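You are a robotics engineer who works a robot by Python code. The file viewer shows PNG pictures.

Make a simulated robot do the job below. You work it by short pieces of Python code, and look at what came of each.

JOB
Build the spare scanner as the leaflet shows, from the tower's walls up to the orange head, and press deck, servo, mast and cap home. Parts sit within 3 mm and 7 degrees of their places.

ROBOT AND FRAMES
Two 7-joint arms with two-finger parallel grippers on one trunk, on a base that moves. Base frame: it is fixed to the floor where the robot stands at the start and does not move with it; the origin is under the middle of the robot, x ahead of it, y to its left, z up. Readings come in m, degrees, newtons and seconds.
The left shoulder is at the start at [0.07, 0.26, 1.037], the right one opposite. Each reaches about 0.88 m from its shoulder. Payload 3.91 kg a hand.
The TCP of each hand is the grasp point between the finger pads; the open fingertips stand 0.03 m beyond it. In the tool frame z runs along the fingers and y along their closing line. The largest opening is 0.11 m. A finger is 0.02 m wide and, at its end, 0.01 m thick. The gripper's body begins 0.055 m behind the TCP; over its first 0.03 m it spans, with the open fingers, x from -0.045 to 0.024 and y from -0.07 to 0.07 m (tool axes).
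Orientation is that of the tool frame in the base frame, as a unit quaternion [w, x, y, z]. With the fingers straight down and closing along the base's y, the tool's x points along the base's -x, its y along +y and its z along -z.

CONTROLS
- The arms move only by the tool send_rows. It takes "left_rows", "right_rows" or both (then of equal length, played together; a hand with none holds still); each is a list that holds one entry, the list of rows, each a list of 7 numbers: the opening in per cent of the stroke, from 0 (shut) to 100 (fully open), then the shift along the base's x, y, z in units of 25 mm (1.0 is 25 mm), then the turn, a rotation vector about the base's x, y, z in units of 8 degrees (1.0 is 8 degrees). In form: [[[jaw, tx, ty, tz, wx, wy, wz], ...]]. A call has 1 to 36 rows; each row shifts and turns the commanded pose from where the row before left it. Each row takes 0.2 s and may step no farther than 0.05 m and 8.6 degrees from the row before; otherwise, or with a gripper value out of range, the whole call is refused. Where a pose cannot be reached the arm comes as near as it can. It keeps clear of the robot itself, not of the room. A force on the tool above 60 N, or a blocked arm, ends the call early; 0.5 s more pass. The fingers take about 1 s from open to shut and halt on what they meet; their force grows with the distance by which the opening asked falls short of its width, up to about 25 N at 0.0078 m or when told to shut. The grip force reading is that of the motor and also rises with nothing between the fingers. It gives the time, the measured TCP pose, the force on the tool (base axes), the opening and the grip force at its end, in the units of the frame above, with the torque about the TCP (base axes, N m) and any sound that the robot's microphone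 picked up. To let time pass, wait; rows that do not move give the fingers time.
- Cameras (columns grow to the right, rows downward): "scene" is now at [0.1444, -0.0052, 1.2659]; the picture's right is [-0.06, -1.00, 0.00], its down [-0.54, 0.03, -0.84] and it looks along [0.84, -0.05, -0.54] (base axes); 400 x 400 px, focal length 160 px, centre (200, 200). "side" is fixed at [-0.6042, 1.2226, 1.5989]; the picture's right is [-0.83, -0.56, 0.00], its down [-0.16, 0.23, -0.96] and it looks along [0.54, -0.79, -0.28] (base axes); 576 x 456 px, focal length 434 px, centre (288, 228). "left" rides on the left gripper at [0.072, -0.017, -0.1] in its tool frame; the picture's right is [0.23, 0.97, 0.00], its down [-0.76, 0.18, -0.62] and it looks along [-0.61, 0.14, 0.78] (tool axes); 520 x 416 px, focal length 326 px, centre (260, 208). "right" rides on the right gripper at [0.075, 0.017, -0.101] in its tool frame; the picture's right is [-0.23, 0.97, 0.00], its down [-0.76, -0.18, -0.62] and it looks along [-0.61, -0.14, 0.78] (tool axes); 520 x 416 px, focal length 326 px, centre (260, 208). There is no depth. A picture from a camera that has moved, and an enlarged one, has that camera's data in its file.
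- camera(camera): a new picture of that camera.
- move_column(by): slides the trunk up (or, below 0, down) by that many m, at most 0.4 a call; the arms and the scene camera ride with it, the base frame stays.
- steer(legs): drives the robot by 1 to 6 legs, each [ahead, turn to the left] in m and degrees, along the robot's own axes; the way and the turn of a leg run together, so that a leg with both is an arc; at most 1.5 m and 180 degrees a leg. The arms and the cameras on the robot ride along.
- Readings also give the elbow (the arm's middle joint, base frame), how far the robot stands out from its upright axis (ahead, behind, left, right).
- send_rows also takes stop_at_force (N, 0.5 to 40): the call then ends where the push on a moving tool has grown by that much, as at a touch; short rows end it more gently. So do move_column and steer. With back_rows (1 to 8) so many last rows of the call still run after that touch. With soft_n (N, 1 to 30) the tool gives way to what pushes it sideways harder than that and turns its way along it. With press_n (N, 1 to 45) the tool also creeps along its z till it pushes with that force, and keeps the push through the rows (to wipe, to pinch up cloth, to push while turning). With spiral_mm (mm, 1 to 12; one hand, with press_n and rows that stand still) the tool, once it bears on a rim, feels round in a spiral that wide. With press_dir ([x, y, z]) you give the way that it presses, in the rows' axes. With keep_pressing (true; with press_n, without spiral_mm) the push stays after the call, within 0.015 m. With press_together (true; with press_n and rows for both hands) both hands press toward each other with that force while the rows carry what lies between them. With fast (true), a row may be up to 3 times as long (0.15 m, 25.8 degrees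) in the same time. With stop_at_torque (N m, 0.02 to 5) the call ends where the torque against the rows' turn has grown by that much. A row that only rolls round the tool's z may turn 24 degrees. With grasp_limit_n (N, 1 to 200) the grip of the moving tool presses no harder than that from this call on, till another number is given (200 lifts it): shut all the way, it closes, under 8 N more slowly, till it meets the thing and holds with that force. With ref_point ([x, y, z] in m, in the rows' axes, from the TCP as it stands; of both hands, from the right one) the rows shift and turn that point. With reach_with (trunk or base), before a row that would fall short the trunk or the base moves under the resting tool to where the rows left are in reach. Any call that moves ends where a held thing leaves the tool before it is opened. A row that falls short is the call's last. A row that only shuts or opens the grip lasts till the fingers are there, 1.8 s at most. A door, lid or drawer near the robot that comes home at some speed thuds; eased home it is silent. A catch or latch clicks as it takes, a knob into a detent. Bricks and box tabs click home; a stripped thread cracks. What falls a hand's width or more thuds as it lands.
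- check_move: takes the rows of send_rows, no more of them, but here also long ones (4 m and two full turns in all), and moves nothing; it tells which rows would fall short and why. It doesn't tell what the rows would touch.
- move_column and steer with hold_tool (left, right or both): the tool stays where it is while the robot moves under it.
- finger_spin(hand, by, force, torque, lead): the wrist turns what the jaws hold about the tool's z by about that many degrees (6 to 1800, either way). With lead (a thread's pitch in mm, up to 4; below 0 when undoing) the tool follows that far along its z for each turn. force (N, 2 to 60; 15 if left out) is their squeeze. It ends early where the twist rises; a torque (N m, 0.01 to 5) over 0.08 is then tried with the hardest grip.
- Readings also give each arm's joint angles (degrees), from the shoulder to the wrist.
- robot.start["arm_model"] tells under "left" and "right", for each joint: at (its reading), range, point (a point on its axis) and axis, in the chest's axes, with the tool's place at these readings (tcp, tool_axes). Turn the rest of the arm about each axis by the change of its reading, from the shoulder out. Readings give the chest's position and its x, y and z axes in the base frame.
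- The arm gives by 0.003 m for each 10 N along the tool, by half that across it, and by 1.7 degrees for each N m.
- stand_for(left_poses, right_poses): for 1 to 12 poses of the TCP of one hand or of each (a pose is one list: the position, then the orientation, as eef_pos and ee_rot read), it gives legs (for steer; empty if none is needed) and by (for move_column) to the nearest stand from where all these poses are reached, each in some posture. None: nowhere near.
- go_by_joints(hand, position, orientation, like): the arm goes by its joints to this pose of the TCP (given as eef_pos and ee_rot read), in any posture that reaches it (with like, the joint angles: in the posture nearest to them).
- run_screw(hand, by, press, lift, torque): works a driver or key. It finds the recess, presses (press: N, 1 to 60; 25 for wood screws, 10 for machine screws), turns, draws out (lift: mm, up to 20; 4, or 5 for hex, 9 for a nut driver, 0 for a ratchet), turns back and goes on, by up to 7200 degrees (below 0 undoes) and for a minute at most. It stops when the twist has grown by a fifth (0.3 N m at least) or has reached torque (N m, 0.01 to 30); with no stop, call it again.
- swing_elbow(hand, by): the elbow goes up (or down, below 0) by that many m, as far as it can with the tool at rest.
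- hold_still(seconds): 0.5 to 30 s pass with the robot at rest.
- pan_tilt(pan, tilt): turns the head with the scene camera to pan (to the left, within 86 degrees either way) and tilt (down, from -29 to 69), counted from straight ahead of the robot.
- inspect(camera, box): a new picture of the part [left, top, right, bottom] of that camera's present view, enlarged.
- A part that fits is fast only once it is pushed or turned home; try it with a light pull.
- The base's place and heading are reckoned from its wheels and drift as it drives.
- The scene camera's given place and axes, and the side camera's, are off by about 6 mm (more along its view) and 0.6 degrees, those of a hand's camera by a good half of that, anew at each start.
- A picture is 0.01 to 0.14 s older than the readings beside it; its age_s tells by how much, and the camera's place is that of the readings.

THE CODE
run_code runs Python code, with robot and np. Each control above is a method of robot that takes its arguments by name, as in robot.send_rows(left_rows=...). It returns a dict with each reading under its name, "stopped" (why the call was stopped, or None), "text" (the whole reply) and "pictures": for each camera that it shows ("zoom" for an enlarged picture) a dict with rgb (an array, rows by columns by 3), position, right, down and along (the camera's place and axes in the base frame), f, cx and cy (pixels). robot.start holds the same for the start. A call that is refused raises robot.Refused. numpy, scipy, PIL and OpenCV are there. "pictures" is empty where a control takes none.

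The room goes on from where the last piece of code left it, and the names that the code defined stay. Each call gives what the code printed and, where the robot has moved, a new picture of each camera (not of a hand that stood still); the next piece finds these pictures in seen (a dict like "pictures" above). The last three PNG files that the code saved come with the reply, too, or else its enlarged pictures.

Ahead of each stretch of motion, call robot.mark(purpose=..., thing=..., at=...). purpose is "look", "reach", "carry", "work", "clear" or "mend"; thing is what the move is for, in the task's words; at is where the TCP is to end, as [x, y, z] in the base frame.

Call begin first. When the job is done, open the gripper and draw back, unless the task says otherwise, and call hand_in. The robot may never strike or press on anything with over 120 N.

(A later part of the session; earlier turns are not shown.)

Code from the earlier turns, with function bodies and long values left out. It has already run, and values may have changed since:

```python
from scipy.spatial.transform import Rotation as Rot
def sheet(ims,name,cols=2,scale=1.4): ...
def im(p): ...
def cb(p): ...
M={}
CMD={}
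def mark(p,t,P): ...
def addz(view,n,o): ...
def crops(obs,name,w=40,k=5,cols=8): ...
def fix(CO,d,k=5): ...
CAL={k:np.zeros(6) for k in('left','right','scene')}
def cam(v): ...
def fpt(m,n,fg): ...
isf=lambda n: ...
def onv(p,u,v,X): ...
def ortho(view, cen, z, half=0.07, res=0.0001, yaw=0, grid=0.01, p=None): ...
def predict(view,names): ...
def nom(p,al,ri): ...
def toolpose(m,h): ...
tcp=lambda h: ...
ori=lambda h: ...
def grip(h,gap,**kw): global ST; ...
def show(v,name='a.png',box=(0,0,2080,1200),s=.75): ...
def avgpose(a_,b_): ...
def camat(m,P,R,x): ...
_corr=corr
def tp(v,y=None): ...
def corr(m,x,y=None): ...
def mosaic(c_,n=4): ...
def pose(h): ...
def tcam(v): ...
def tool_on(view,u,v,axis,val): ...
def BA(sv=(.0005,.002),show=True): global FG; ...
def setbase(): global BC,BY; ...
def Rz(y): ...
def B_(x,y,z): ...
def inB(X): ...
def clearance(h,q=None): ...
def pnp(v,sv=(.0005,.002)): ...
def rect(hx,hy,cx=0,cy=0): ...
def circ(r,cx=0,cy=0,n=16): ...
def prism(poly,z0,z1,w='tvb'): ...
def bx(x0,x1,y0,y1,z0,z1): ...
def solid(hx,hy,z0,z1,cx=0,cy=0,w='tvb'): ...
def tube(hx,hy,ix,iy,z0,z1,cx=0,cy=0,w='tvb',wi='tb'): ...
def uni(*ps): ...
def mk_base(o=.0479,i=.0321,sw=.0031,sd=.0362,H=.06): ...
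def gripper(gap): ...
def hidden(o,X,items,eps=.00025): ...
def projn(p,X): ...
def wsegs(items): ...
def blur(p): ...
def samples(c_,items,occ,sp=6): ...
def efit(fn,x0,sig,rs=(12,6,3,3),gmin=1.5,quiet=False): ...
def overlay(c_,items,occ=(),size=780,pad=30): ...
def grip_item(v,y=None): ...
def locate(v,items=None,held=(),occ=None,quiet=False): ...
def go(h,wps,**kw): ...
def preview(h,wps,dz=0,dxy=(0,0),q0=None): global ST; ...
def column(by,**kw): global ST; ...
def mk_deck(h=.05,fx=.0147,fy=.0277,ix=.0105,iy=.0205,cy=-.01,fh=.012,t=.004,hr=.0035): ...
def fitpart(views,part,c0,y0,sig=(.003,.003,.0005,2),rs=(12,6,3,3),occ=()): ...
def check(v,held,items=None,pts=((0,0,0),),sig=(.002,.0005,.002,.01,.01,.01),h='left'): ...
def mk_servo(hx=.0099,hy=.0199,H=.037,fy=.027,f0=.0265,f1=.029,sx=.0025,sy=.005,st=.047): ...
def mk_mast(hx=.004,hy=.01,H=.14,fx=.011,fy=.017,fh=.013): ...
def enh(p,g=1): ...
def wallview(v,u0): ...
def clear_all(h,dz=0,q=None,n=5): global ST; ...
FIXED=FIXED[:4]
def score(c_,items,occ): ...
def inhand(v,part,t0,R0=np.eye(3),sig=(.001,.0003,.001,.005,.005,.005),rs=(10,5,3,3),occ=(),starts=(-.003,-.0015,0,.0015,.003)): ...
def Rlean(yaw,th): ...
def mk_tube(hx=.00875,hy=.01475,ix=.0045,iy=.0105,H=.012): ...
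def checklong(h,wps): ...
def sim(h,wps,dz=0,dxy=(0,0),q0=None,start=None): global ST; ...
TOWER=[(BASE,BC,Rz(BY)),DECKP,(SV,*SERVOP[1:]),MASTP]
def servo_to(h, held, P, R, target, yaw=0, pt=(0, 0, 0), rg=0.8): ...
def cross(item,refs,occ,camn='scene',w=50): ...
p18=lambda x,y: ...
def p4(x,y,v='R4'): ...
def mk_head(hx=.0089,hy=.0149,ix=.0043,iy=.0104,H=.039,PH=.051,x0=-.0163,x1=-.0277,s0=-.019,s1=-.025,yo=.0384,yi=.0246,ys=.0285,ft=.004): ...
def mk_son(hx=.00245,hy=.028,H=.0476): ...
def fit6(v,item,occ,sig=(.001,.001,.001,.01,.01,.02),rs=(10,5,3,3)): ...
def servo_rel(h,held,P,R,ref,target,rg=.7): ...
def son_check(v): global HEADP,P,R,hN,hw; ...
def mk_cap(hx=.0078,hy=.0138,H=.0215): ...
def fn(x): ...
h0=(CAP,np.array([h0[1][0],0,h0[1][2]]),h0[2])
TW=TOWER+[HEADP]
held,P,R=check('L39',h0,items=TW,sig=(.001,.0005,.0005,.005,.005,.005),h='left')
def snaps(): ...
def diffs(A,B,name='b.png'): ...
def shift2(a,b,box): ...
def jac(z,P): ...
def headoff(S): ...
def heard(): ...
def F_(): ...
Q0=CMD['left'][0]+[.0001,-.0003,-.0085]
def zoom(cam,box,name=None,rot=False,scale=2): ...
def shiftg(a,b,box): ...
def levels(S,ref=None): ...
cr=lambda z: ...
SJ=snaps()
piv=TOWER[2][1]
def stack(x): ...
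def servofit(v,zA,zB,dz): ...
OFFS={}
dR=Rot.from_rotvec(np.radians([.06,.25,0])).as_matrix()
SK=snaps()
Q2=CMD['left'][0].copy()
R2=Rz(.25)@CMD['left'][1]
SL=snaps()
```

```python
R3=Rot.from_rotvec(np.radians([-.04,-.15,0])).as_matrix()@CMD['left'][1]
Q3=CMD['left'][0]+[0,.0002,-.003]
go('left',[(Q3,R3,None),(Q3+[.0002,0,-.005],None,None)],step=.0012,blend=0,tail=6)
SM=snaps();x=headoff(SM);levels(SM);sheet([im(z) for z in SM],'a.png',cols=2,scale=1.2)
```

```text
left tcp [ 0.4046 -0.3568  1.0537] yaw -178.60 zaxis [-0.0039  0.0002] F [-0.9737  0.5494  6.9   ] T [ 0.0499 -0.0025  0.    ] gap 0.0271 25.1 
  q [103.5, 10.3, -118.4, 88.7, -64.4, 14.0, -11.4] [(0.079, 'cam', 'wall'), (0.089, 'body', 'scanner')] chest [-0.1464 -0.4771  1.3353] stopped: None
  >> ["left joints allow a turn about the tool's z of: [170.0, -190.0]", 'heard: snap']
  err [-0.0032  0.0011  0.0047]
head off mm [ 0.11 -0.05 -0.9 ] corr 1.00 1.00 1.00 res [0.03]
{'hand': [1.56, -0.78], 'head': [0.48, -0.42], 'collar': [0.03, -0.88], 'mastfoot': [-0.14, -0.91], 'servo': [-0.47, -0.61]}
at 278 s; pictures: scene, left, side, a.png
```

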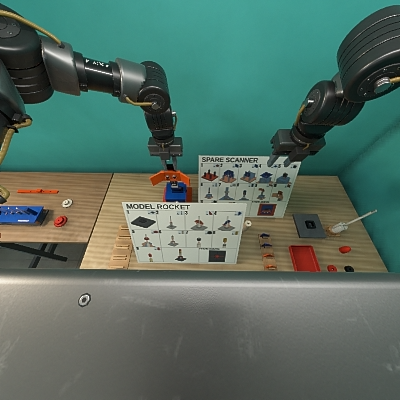

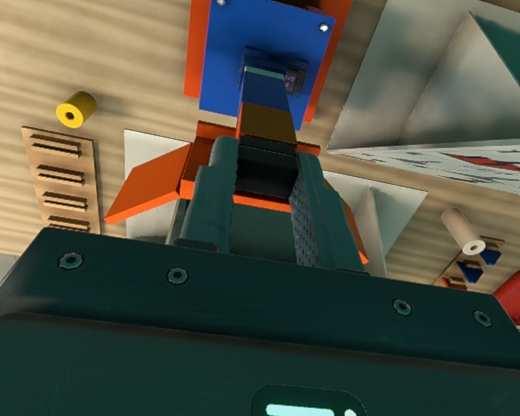

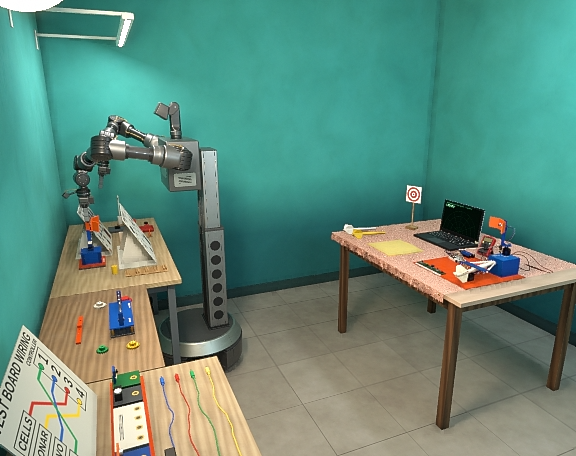

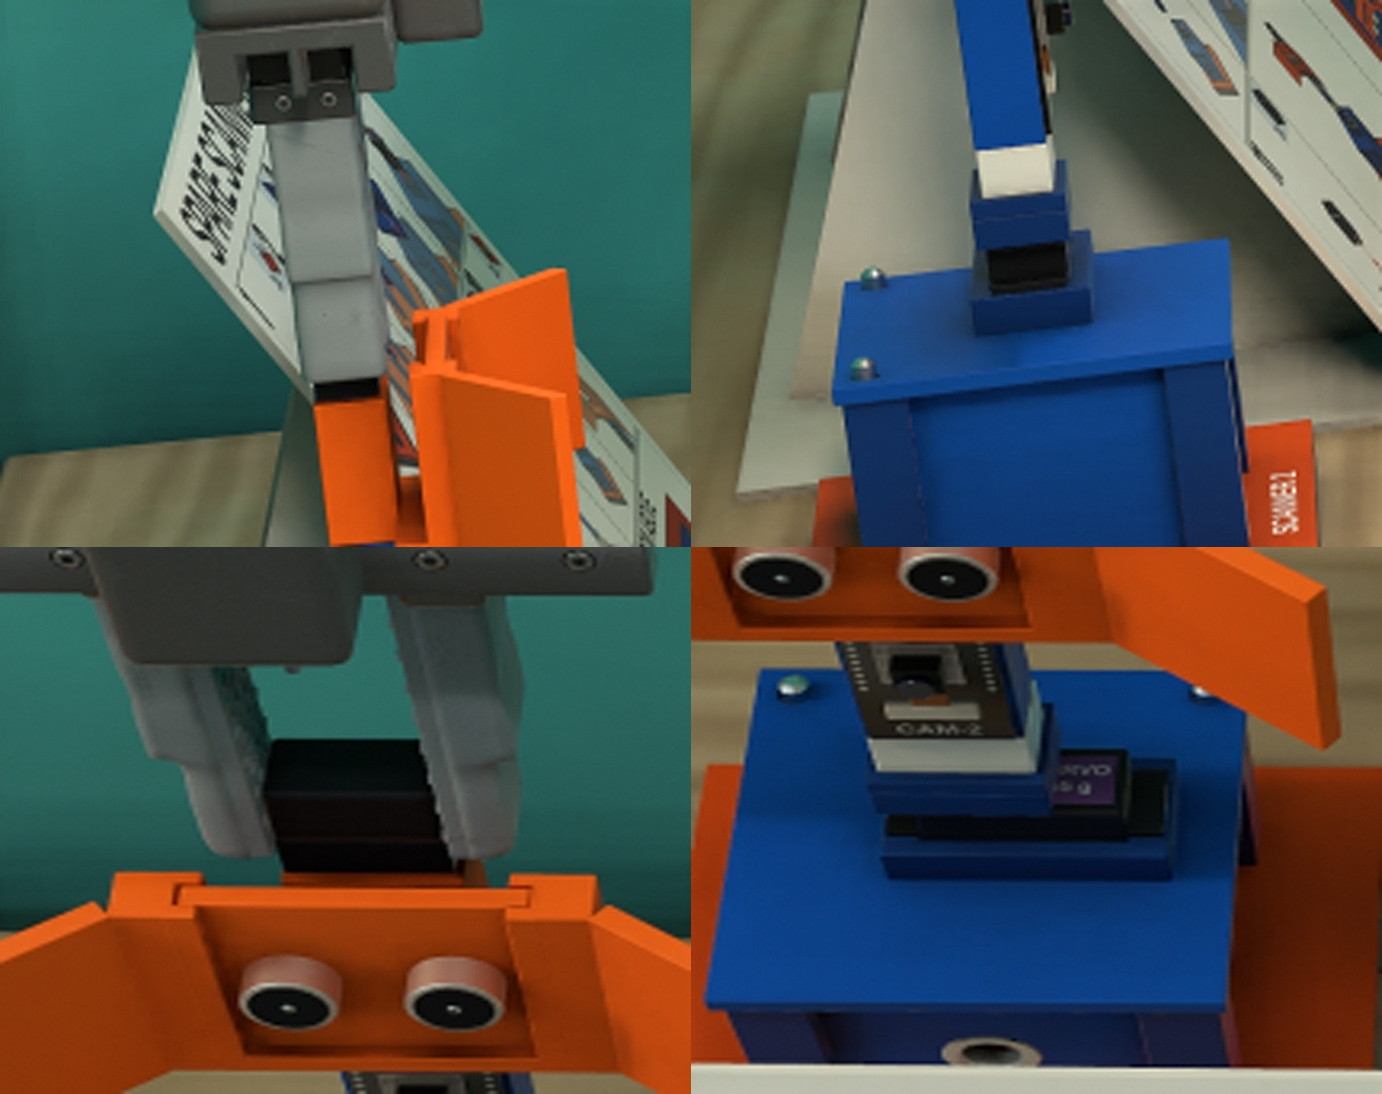

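```python
mark('work','cap',Q3+[-.0002,0,.001])
go('left',[(Q3+[-.0002,0,-.0008],None,None)],step=.001,blend=0,tail=3)
SN=snaps();x=headoff(SN);levels(SN,SM)
if not heard() and np.linalg.norm(F_()[:2])<2.5:
    go('left',[(Q3+[-.0002,0,.0010],None,None)],step=.0008,blend=0,tail=4)
    SO=snaps();x=headoff(SO);levels(SO,SM);diffs(SM,SO)
```

```text
left tcp [ 0.4042 -0.3567  1.0537] yaw -178.60 zaxis [-0.0017  0.0004] F [ 1.581  -0.0192 -4.9   ] T [-0.0405 -0.2082  0.04  ] gap 0.0271 24.7 
  q [103.6, 10.5, -118.2, 89.3, -64.5, 13.7, -11.0] [(0.08, 'cam', 'wall'), (0.089, 'body', 'scanner')] chest [-0.1453 -0.4776  1.3343] stopped: None
  >> ["left joints allow a turn about the tool's z of: [170.0, -190.0]"]
  err [-0.0032  0.0012  0.0006]
head off mm [-0.22  0.19 -0.92] corr 1.00 1.00 1.00 res [0.01]
{'hand': [-0.48, -0.02], 'head': [-0.2, -0.15], 'collar': [-0.06, -0.01], 'mastfoot': [0.01, -0.01], 'servo': [-0.03, -0.0]}
left tcp [ 0.4045 -0.3573  1.0553] yaw -178.69 zaxis [-0.0026 -0.0006] F [1.0816 0.0059 0.1   ] T [-0.011  -0.0195  0.    ] gap 0.0271 25.2 
  q [103.8, 10.5, -118.1, 89.2, -64.7, 14.1, -11.1] [(0.08, 'cam', 'wall'), (0.09, 'body', 'scanner')] chest [-0.1456 -0.4777  1.3343] stopped: None
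  >> ["left joints allow a turn about the tool's z of: [170.0, -190.0]", 'heard: pop']
  err [-0.0029  0.0006  0.0003]
head off mm [-0.34  0.33 -0.93] corr 1.00 1.00 1.00 res [0.]
{'hand': [-0.72, 2.8], 'head': [-0.27, -0.19], 'collar': [-0.09, -0.06], 'mastfoot': [-0.01, -0.03], 'servo': [-0.02, -0.01]}
at 282 s; pictures: scene, side, b.png
```

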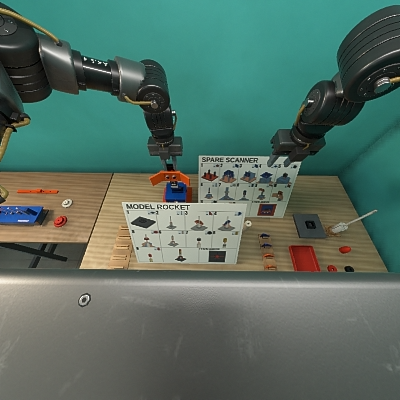

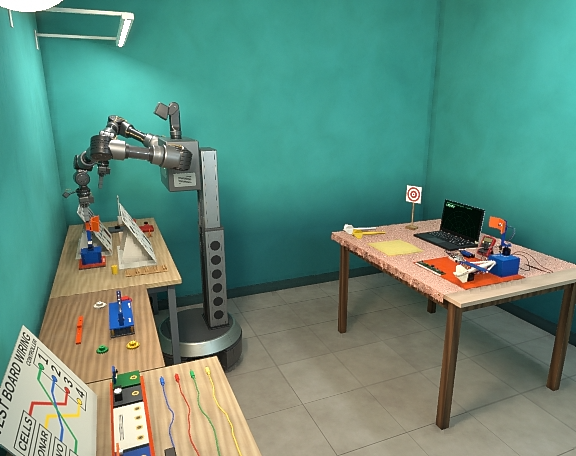

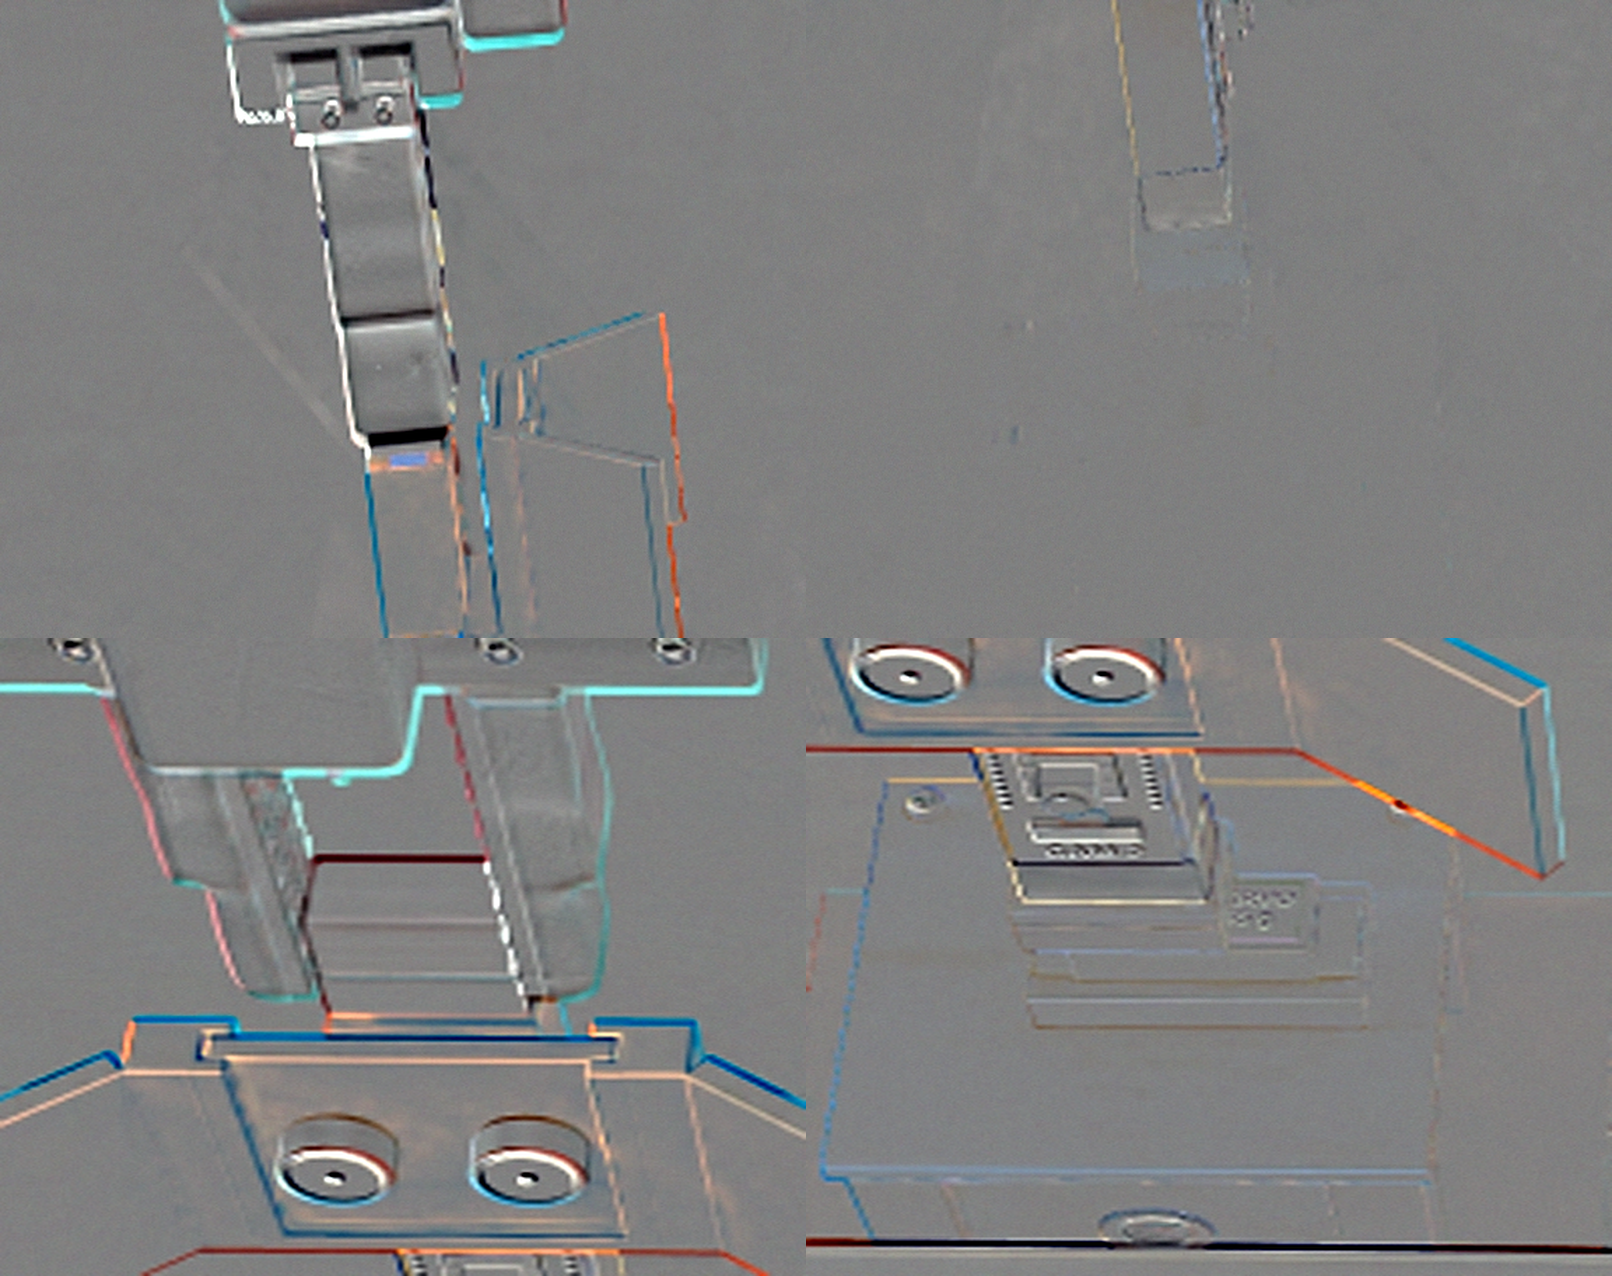

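```python
Q4=CMD['left'][0].copy()
mark('mend','cap',Q4+[0,0,.029])
go('left',[(Q4+[.0003,0,.004],None,None),(Q4+[.0003,0,.010],None,None)],step=.002,blend=0)
go('left',[(Q4+[.0003,0,.029],None,None)],step=.008,blend=0,tail=2)
mark('mend','cap',Q3)
go('left',[(Q4+[.0003,0,.0085],None,None)],step=.006,blend=0,tail=2)
held,P,R=check('L42',h0,items=TW,sig=(.001,.0005,.0005,.005,.005,.005),h='left')
SP=snaps();x=headoff(SP);levels(SP,SM);sheet([im(z) for z in SP],'b.png',cols=2,scale=1.5)
```

```text
left tcp [ 0.4051 -0.3572  1.0655] yaw -178.57 zaxis [-0.0042 -0.0001] F [ 0.2718  1.0277 -0.6   ] T [ 0.0251 -0.0193 -0.02  ] gap 0.0271 24.8 
  q [104.8, 10.6, -117.7, 89.4, -65.3, 15.0, -11.2] [(0.079, 'cam', 'wall'), (0.098, 'body', 'scanner')] chest [-0.1458 -0.4777  1.3343] stopped: None
  >> ["left joints allow a turn about the tool's z of: [170.0, -190.0]"]
  err [-0.0026  0.0007  0.0006]
left tcp [ 0.4047 -0.3571  1.0853] yaw -178.63 zaxis [-0.0044  0.0003] F [-0.1658 -0.1118 -0.5   ] T [0.0166 0.0112 0.02  ] gap 0.0271 25.0 
  q [107.2, 10.7, -117.8, 90.3, -65.5, 17.0, -10.5] [(0.078, 'cam', 'wall'), (0.114, 'body', 'scanner')] chest [-0.144 -0.477  1.335] stopped: None
  >> ["left joints allow a turn about the tool's z of: [170.0, -180.0]"]
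  err [-0.003   0.0008  0.0013]
left tcp [ 0.4045 -0.3577  1.0636] yaw -178.62 zaxis [-0.0047  0.0002] F [0.027  0.1388 0.5   ] T [ 0.0112 -0.0166 -0.01  ] gap 0.0271 25.3 
  q [104.9, 10.5, -118.5, 89.7, -64.4, 15.0, -10.7] [(0.078, 'cam', 'wall'), (0.097, 'body', 'scanner')] chest [-0.1441 -0.4772  1.3351] stopped: None
  >> ["left joints allow a turn about the tool's z of: [170.0, -190.0]"]
  err [-0.0032  0.0002  0.0002]
in hand [ 0.001  -0.0001  0.0364] [-0.0577 -0.715   0.0605] [8.9, 4.0, 22.5, 22.4, 10.7]
n [1144] med res 0.58 x [ 0.00047  0.00062 -0.00047  0.00155  0.00191 -0.00058] sd [0.0001  0.00005 0.00016 0.00034 0.00044 0.00083]
tcp [ 0.405  -0.3571  1.0632] inB [-0.0013 -0.0003  0.2681] yaw-BY -179.95 z [-0.0066  0.0018] P-cmd [-2.7162  0.825  -0.3014]
part inB [array([-0.0005, -0.0002,  0.2317])] rot [0.1012 1.1301 0.1476]
head off mm [-0.17  0.17 -0.97] corr 1.00 1.00 1.00 res [0.28]
{'hand': [-1.02, 6.94], 'head': [-0.11, -0.04], 'collar': [-0.04, -0.04], 'mastfoot': [-0.01, -0.03], 'servo': [-0.05, -0.01]}
at 286 s; pictures: scene, left, side, a.png, b.png
```

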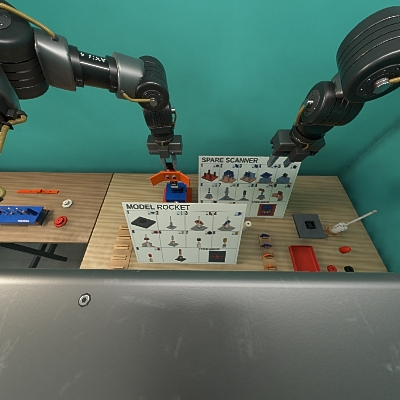

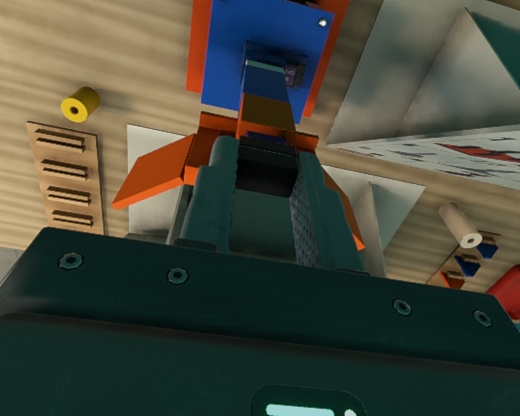

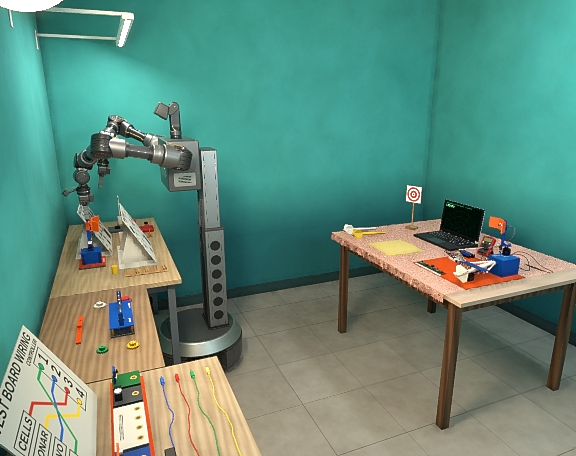

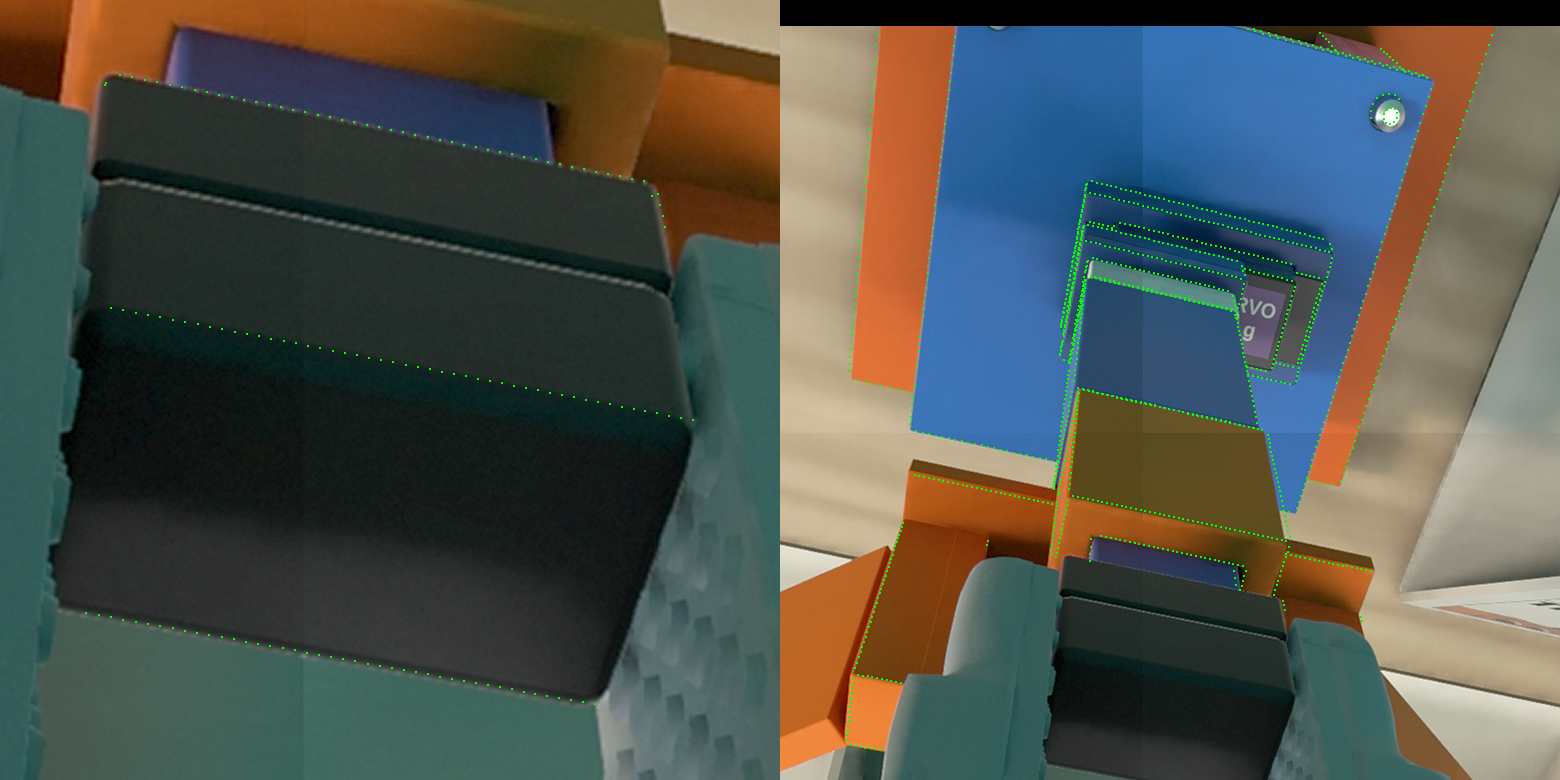

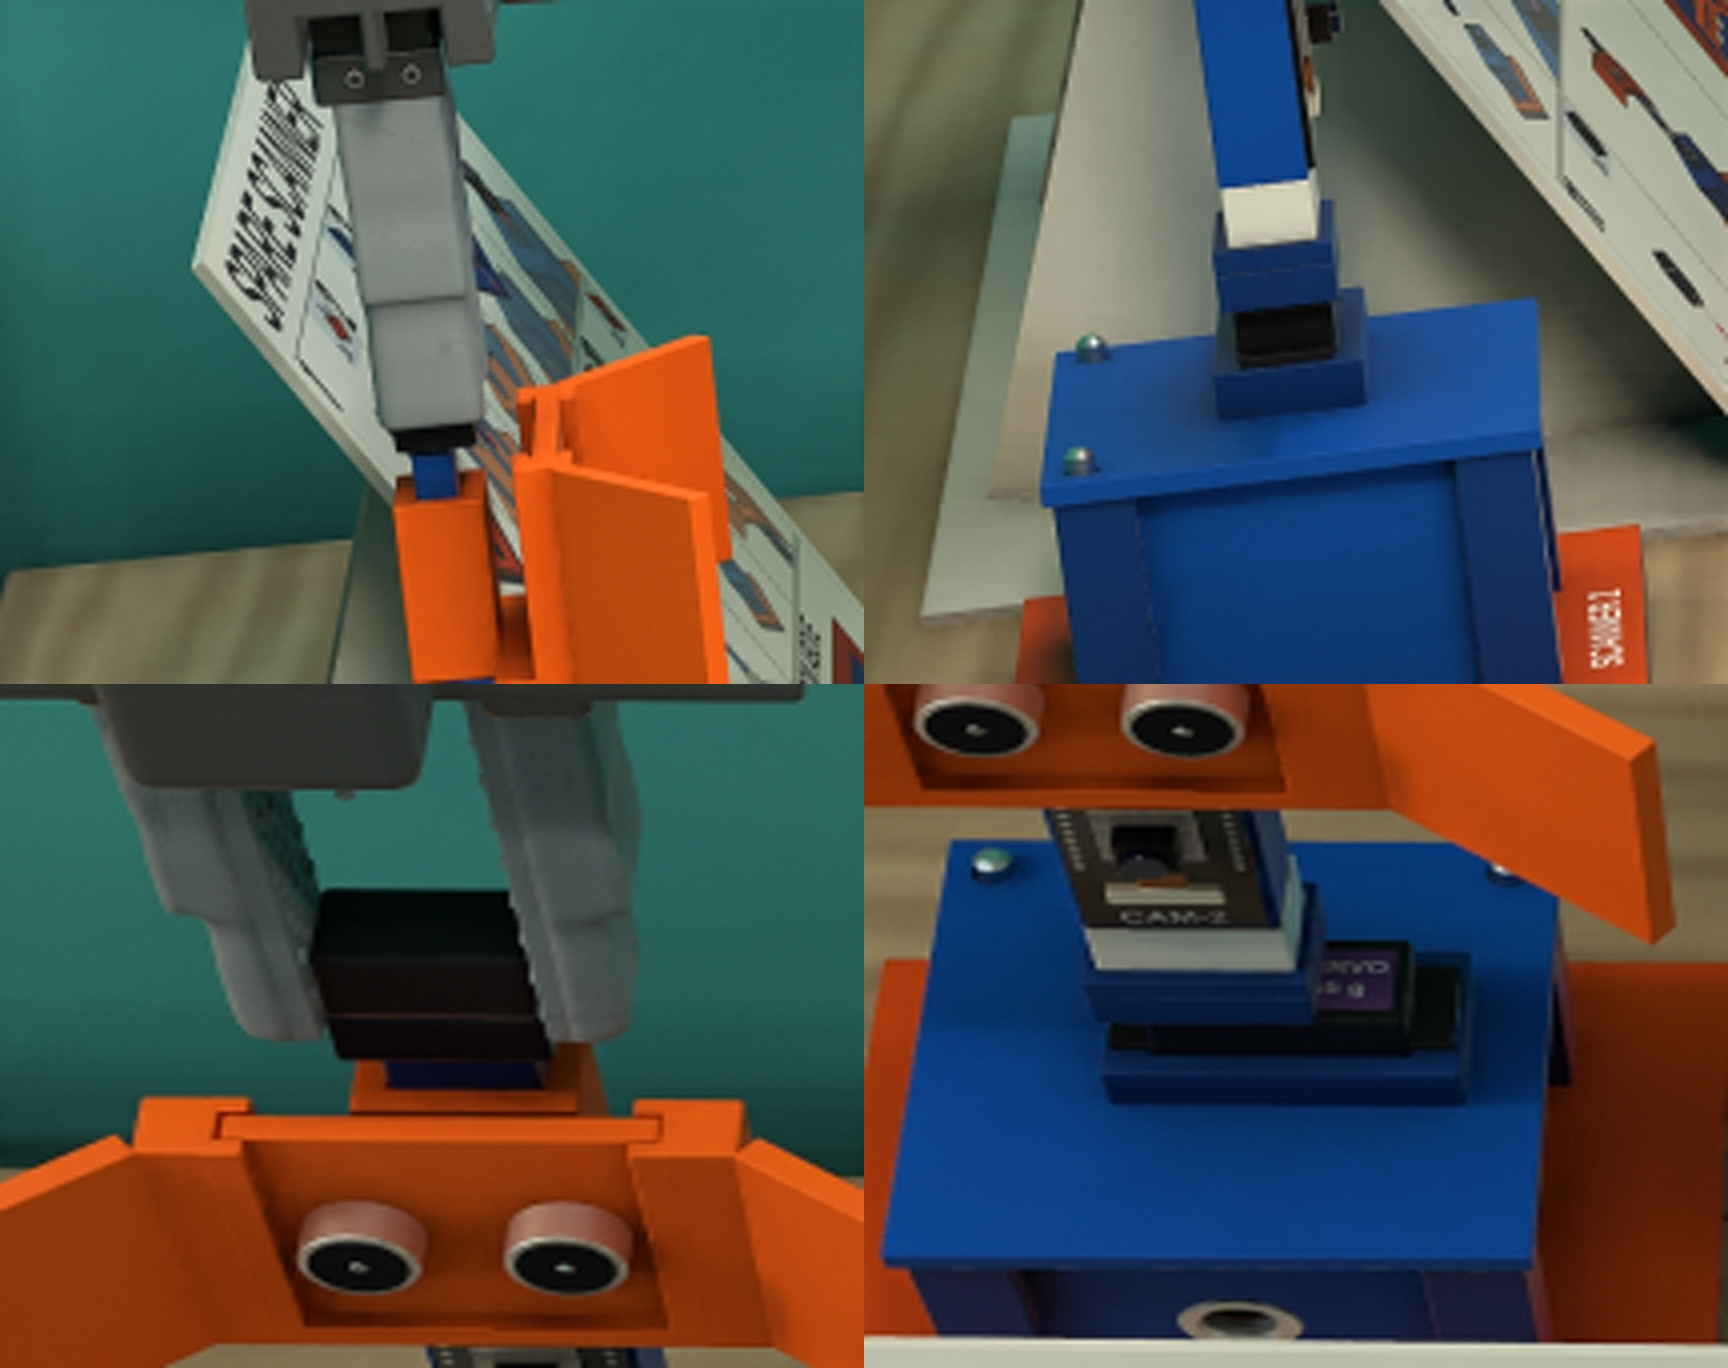

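```python
R5=Rot.from_rotvec(np.radians([0,-.2,0])).as_matrix()@CMD['left'][1]
Q5=CMD['left'][0]+[.0001,.0003,0]
go('left',[(Q5+[0,0,-.001],R5,None),(Q5+[0,0,-.008],None,None)],step=.0015,blend=0,tail=2,stop_at_force=4)
held,P,R=check('L43',h0,items=TW,sig=(.001,.0005,.0005,.005,.005,.005),h='left')
SQ=snaps();x=headoff(SQ);levels(SQ,SM)
```

```text
left tcp [ 0.405  -0.3577  1.058 ] yaw -178.63 zaxis [0.003  0.0006] F [0.6343 0.6691 0.2   ] T [ 0.0389 -0.022   0.01  ] gap 0.0271 25.2 
  q [104.1, 10.4, -118.7, 89.7, -64.0, 13.8, -10.6] [(0.079, 'cam', 'wall'), (0.091, 'body', 'scanner')] chest [-0.144  -0.4771  1.335 ] stopped: None
  >> ["left joints allow a turn about the tool's z of: [170.0, -190.0]"]
  err [-0.0028 -0.0001  0.0025]
in hand [ 0.0013 -0.0003  0.0361] [-0.1373 -0.4899  0.0995] [12.2, 10.6, 22.5, 22.6, 11.3]
n [1153] med res 0.65 x [ 0.00077 -0.00006 -0.00145  0.00327  0.00131 -0.00057] sd [0.0001  0.00007 0.00018 0.0004  0.00048 0.00086]
tcp [ 0.4058 -0.3577  1.0565] inB [-0.0005 -0.001   0.2615] yaw-BY -179.96 z [0.0017 0.0039] P-cmd [-1.9805 -0.1484  1.0707]
part inB [array([ 0.0009, -0.0005,  0.2253])] rot [0.1308 0.4229 0.1048]
head off mm [-0.28  0.08 -1.03] corr 1.00 1.00 1.00 res [0.31]
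{'hand': [-1.24, 3.57], 'head': [-0.17, -0.15], 'collar': [-0.05, -0.02], 'mastfoot': [0.0, -0.02], 'servo': [-0.05, -0.01]}
at 288 s; pictures: scene, left, side, a.png
```

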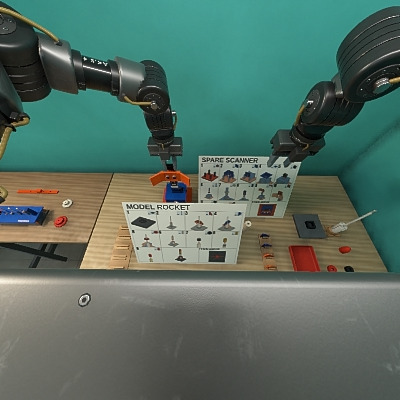

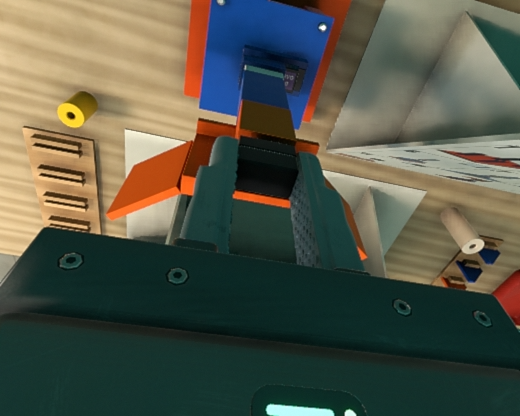

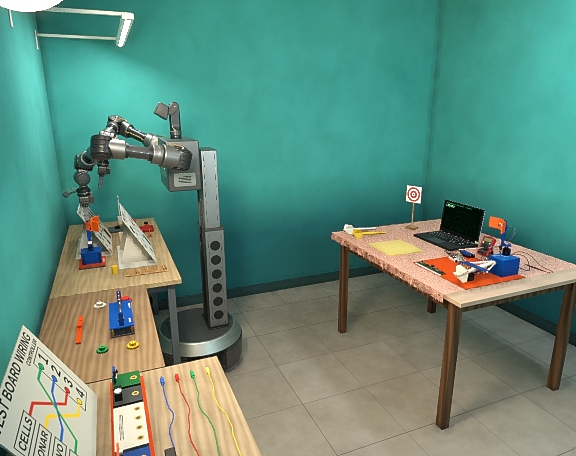

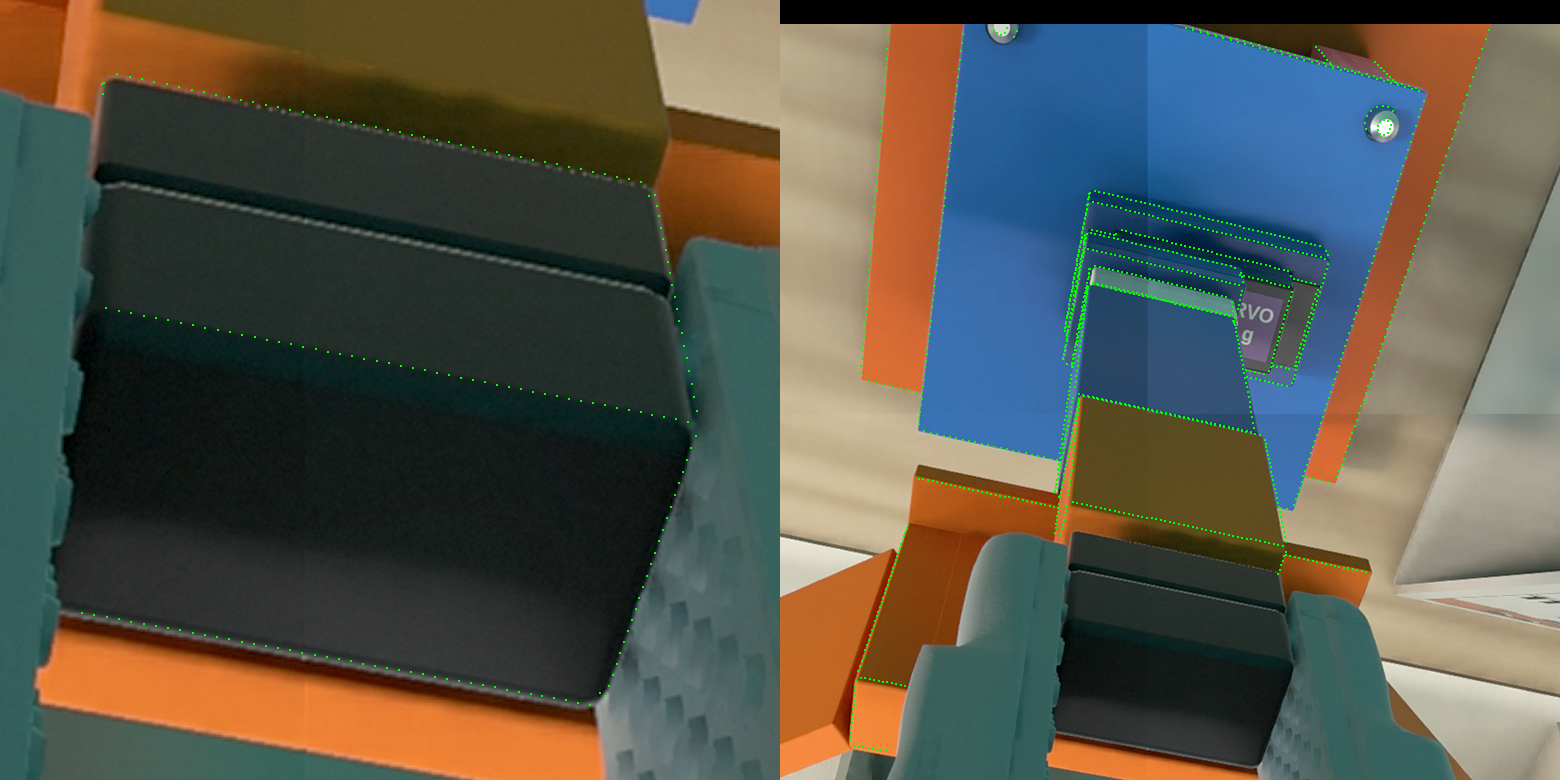

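```python
Q6=CMD['left'][0]+[.0003,.0002,-.0036]
mark('work','cap',Q6)
go('left',[(Q6,None,None),(Q6+[.0001,0,-.003],None,None)],step=.0012,blend=0,tail=5)
SR=snaps();x=headoff(SR);levels(SR,SM);sheet([im(z) for z in SR],'a.png',cols=2,scale=1.2)
```

```text
left tcp [ 0.4048 -0.3574  1.0546] yaw -178.60 zaxis [0.0067 0.0012] F [-0.1118  0.1658  8.7   ] T [ 0.022   0.0389 -0.01  ] gap 0.0271 24.8 
  q [103.8, 10.4, -118.8, 89.4, -63.8, 13.5, -10.8] [(0.081, 'cam', 'wall'), (0.091, 'body', 'scanner')] chest [-0.1476 -0.4771  1.3368] stopped: None
  >> ["left joints allow a turn about the tool's z of: [170.0, -190.0]"]
  err [-0.0034 -0.      0.0058]
head off mm [-0.09 -0.1  -1.03] corr 1.00 1.00 1.00 res [0.03]
{'hand': [-1.21, 0.85], 'head': [-0.1, -0.05], 'collar': [-0.03, -0.02], 'mastfoot': [-0.0, -0.01], 'servo': [-0.05, -0.01]}
at 291 s; pictures: scene, side, a.png
```

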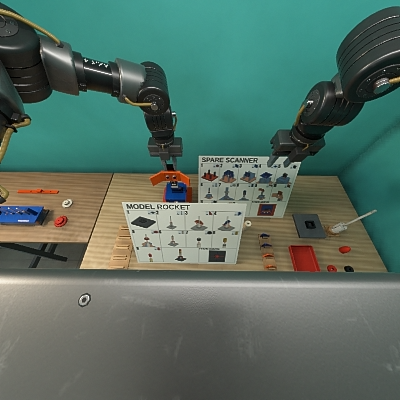

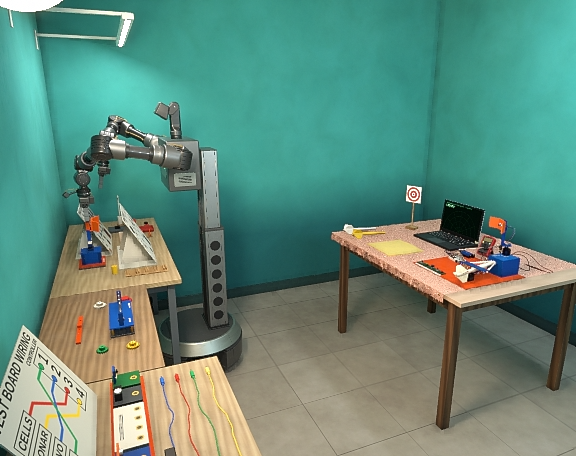

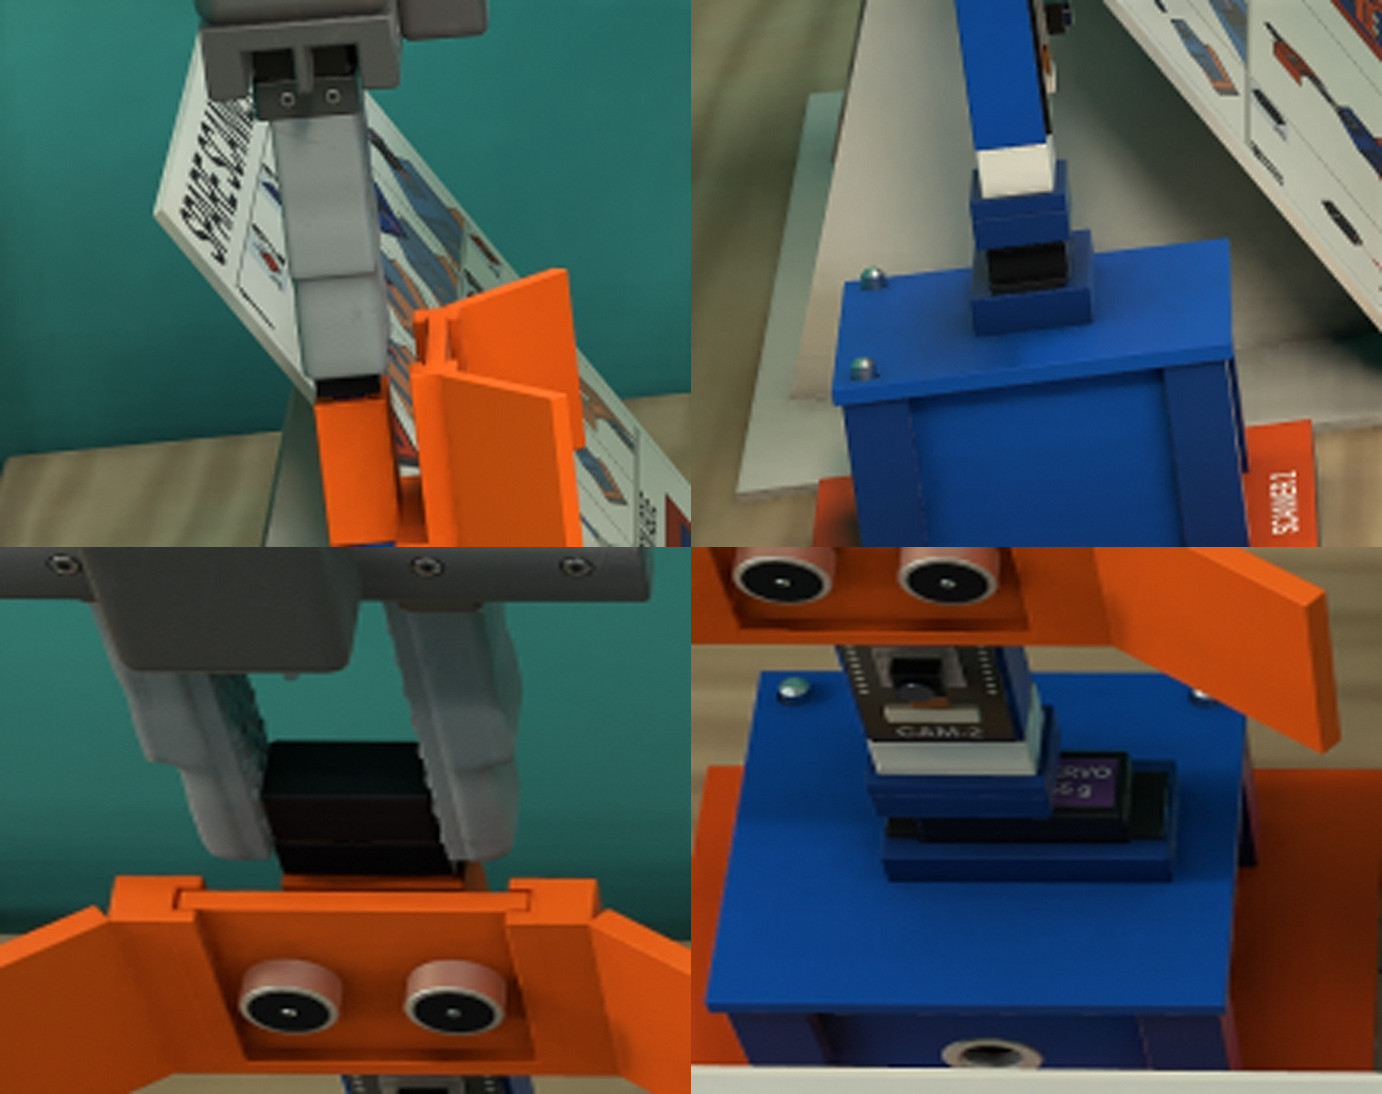

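```python
go('left',[(CMD['left'][0]+[.0001,0,-.0018],None,None)],step=.001,blend=0,tail=5)
SS=snaps();x=headoff(SS);levels(SS,SM);diffs(SR,SS)
```

```text
left tcp [ 0.405  -0.3567  1.0534] yaw -178.60 zaxis [ 0.0055 -0.0017] F [-0.779   0.4396 11.    ] T [ 0.0023  0.086  -0.02  ] gap 0.0271 25.2 
  q [103.6, 10.5, -118.8, 89.2, -63.7, 13.6, -11.0] [(0.081, 'cam', 'wall'), (0.091, 'body', 'scanner')] chest [-0.1479 -0.4773  1.3368] stopped: None
  >> ["left joints allow a turn about the tool's z of: [170.0, -190.0]", 'heard: snap']
  err [-0.0033  0.0007  0.0063]
head off mm [-0.33  0.14 -1.02] corr 1.00 1.00 1.00 res [0.09]
{'hand': [-1.0, -0.22], 'head': [-0.24, -0.19], 'collar': [-0.07, -0.07], 'mastfoot': [-0.01, -0.06], 'servo': [-0.07, -0.02]}
at 293 s; pictures: scene, side, b.png
```

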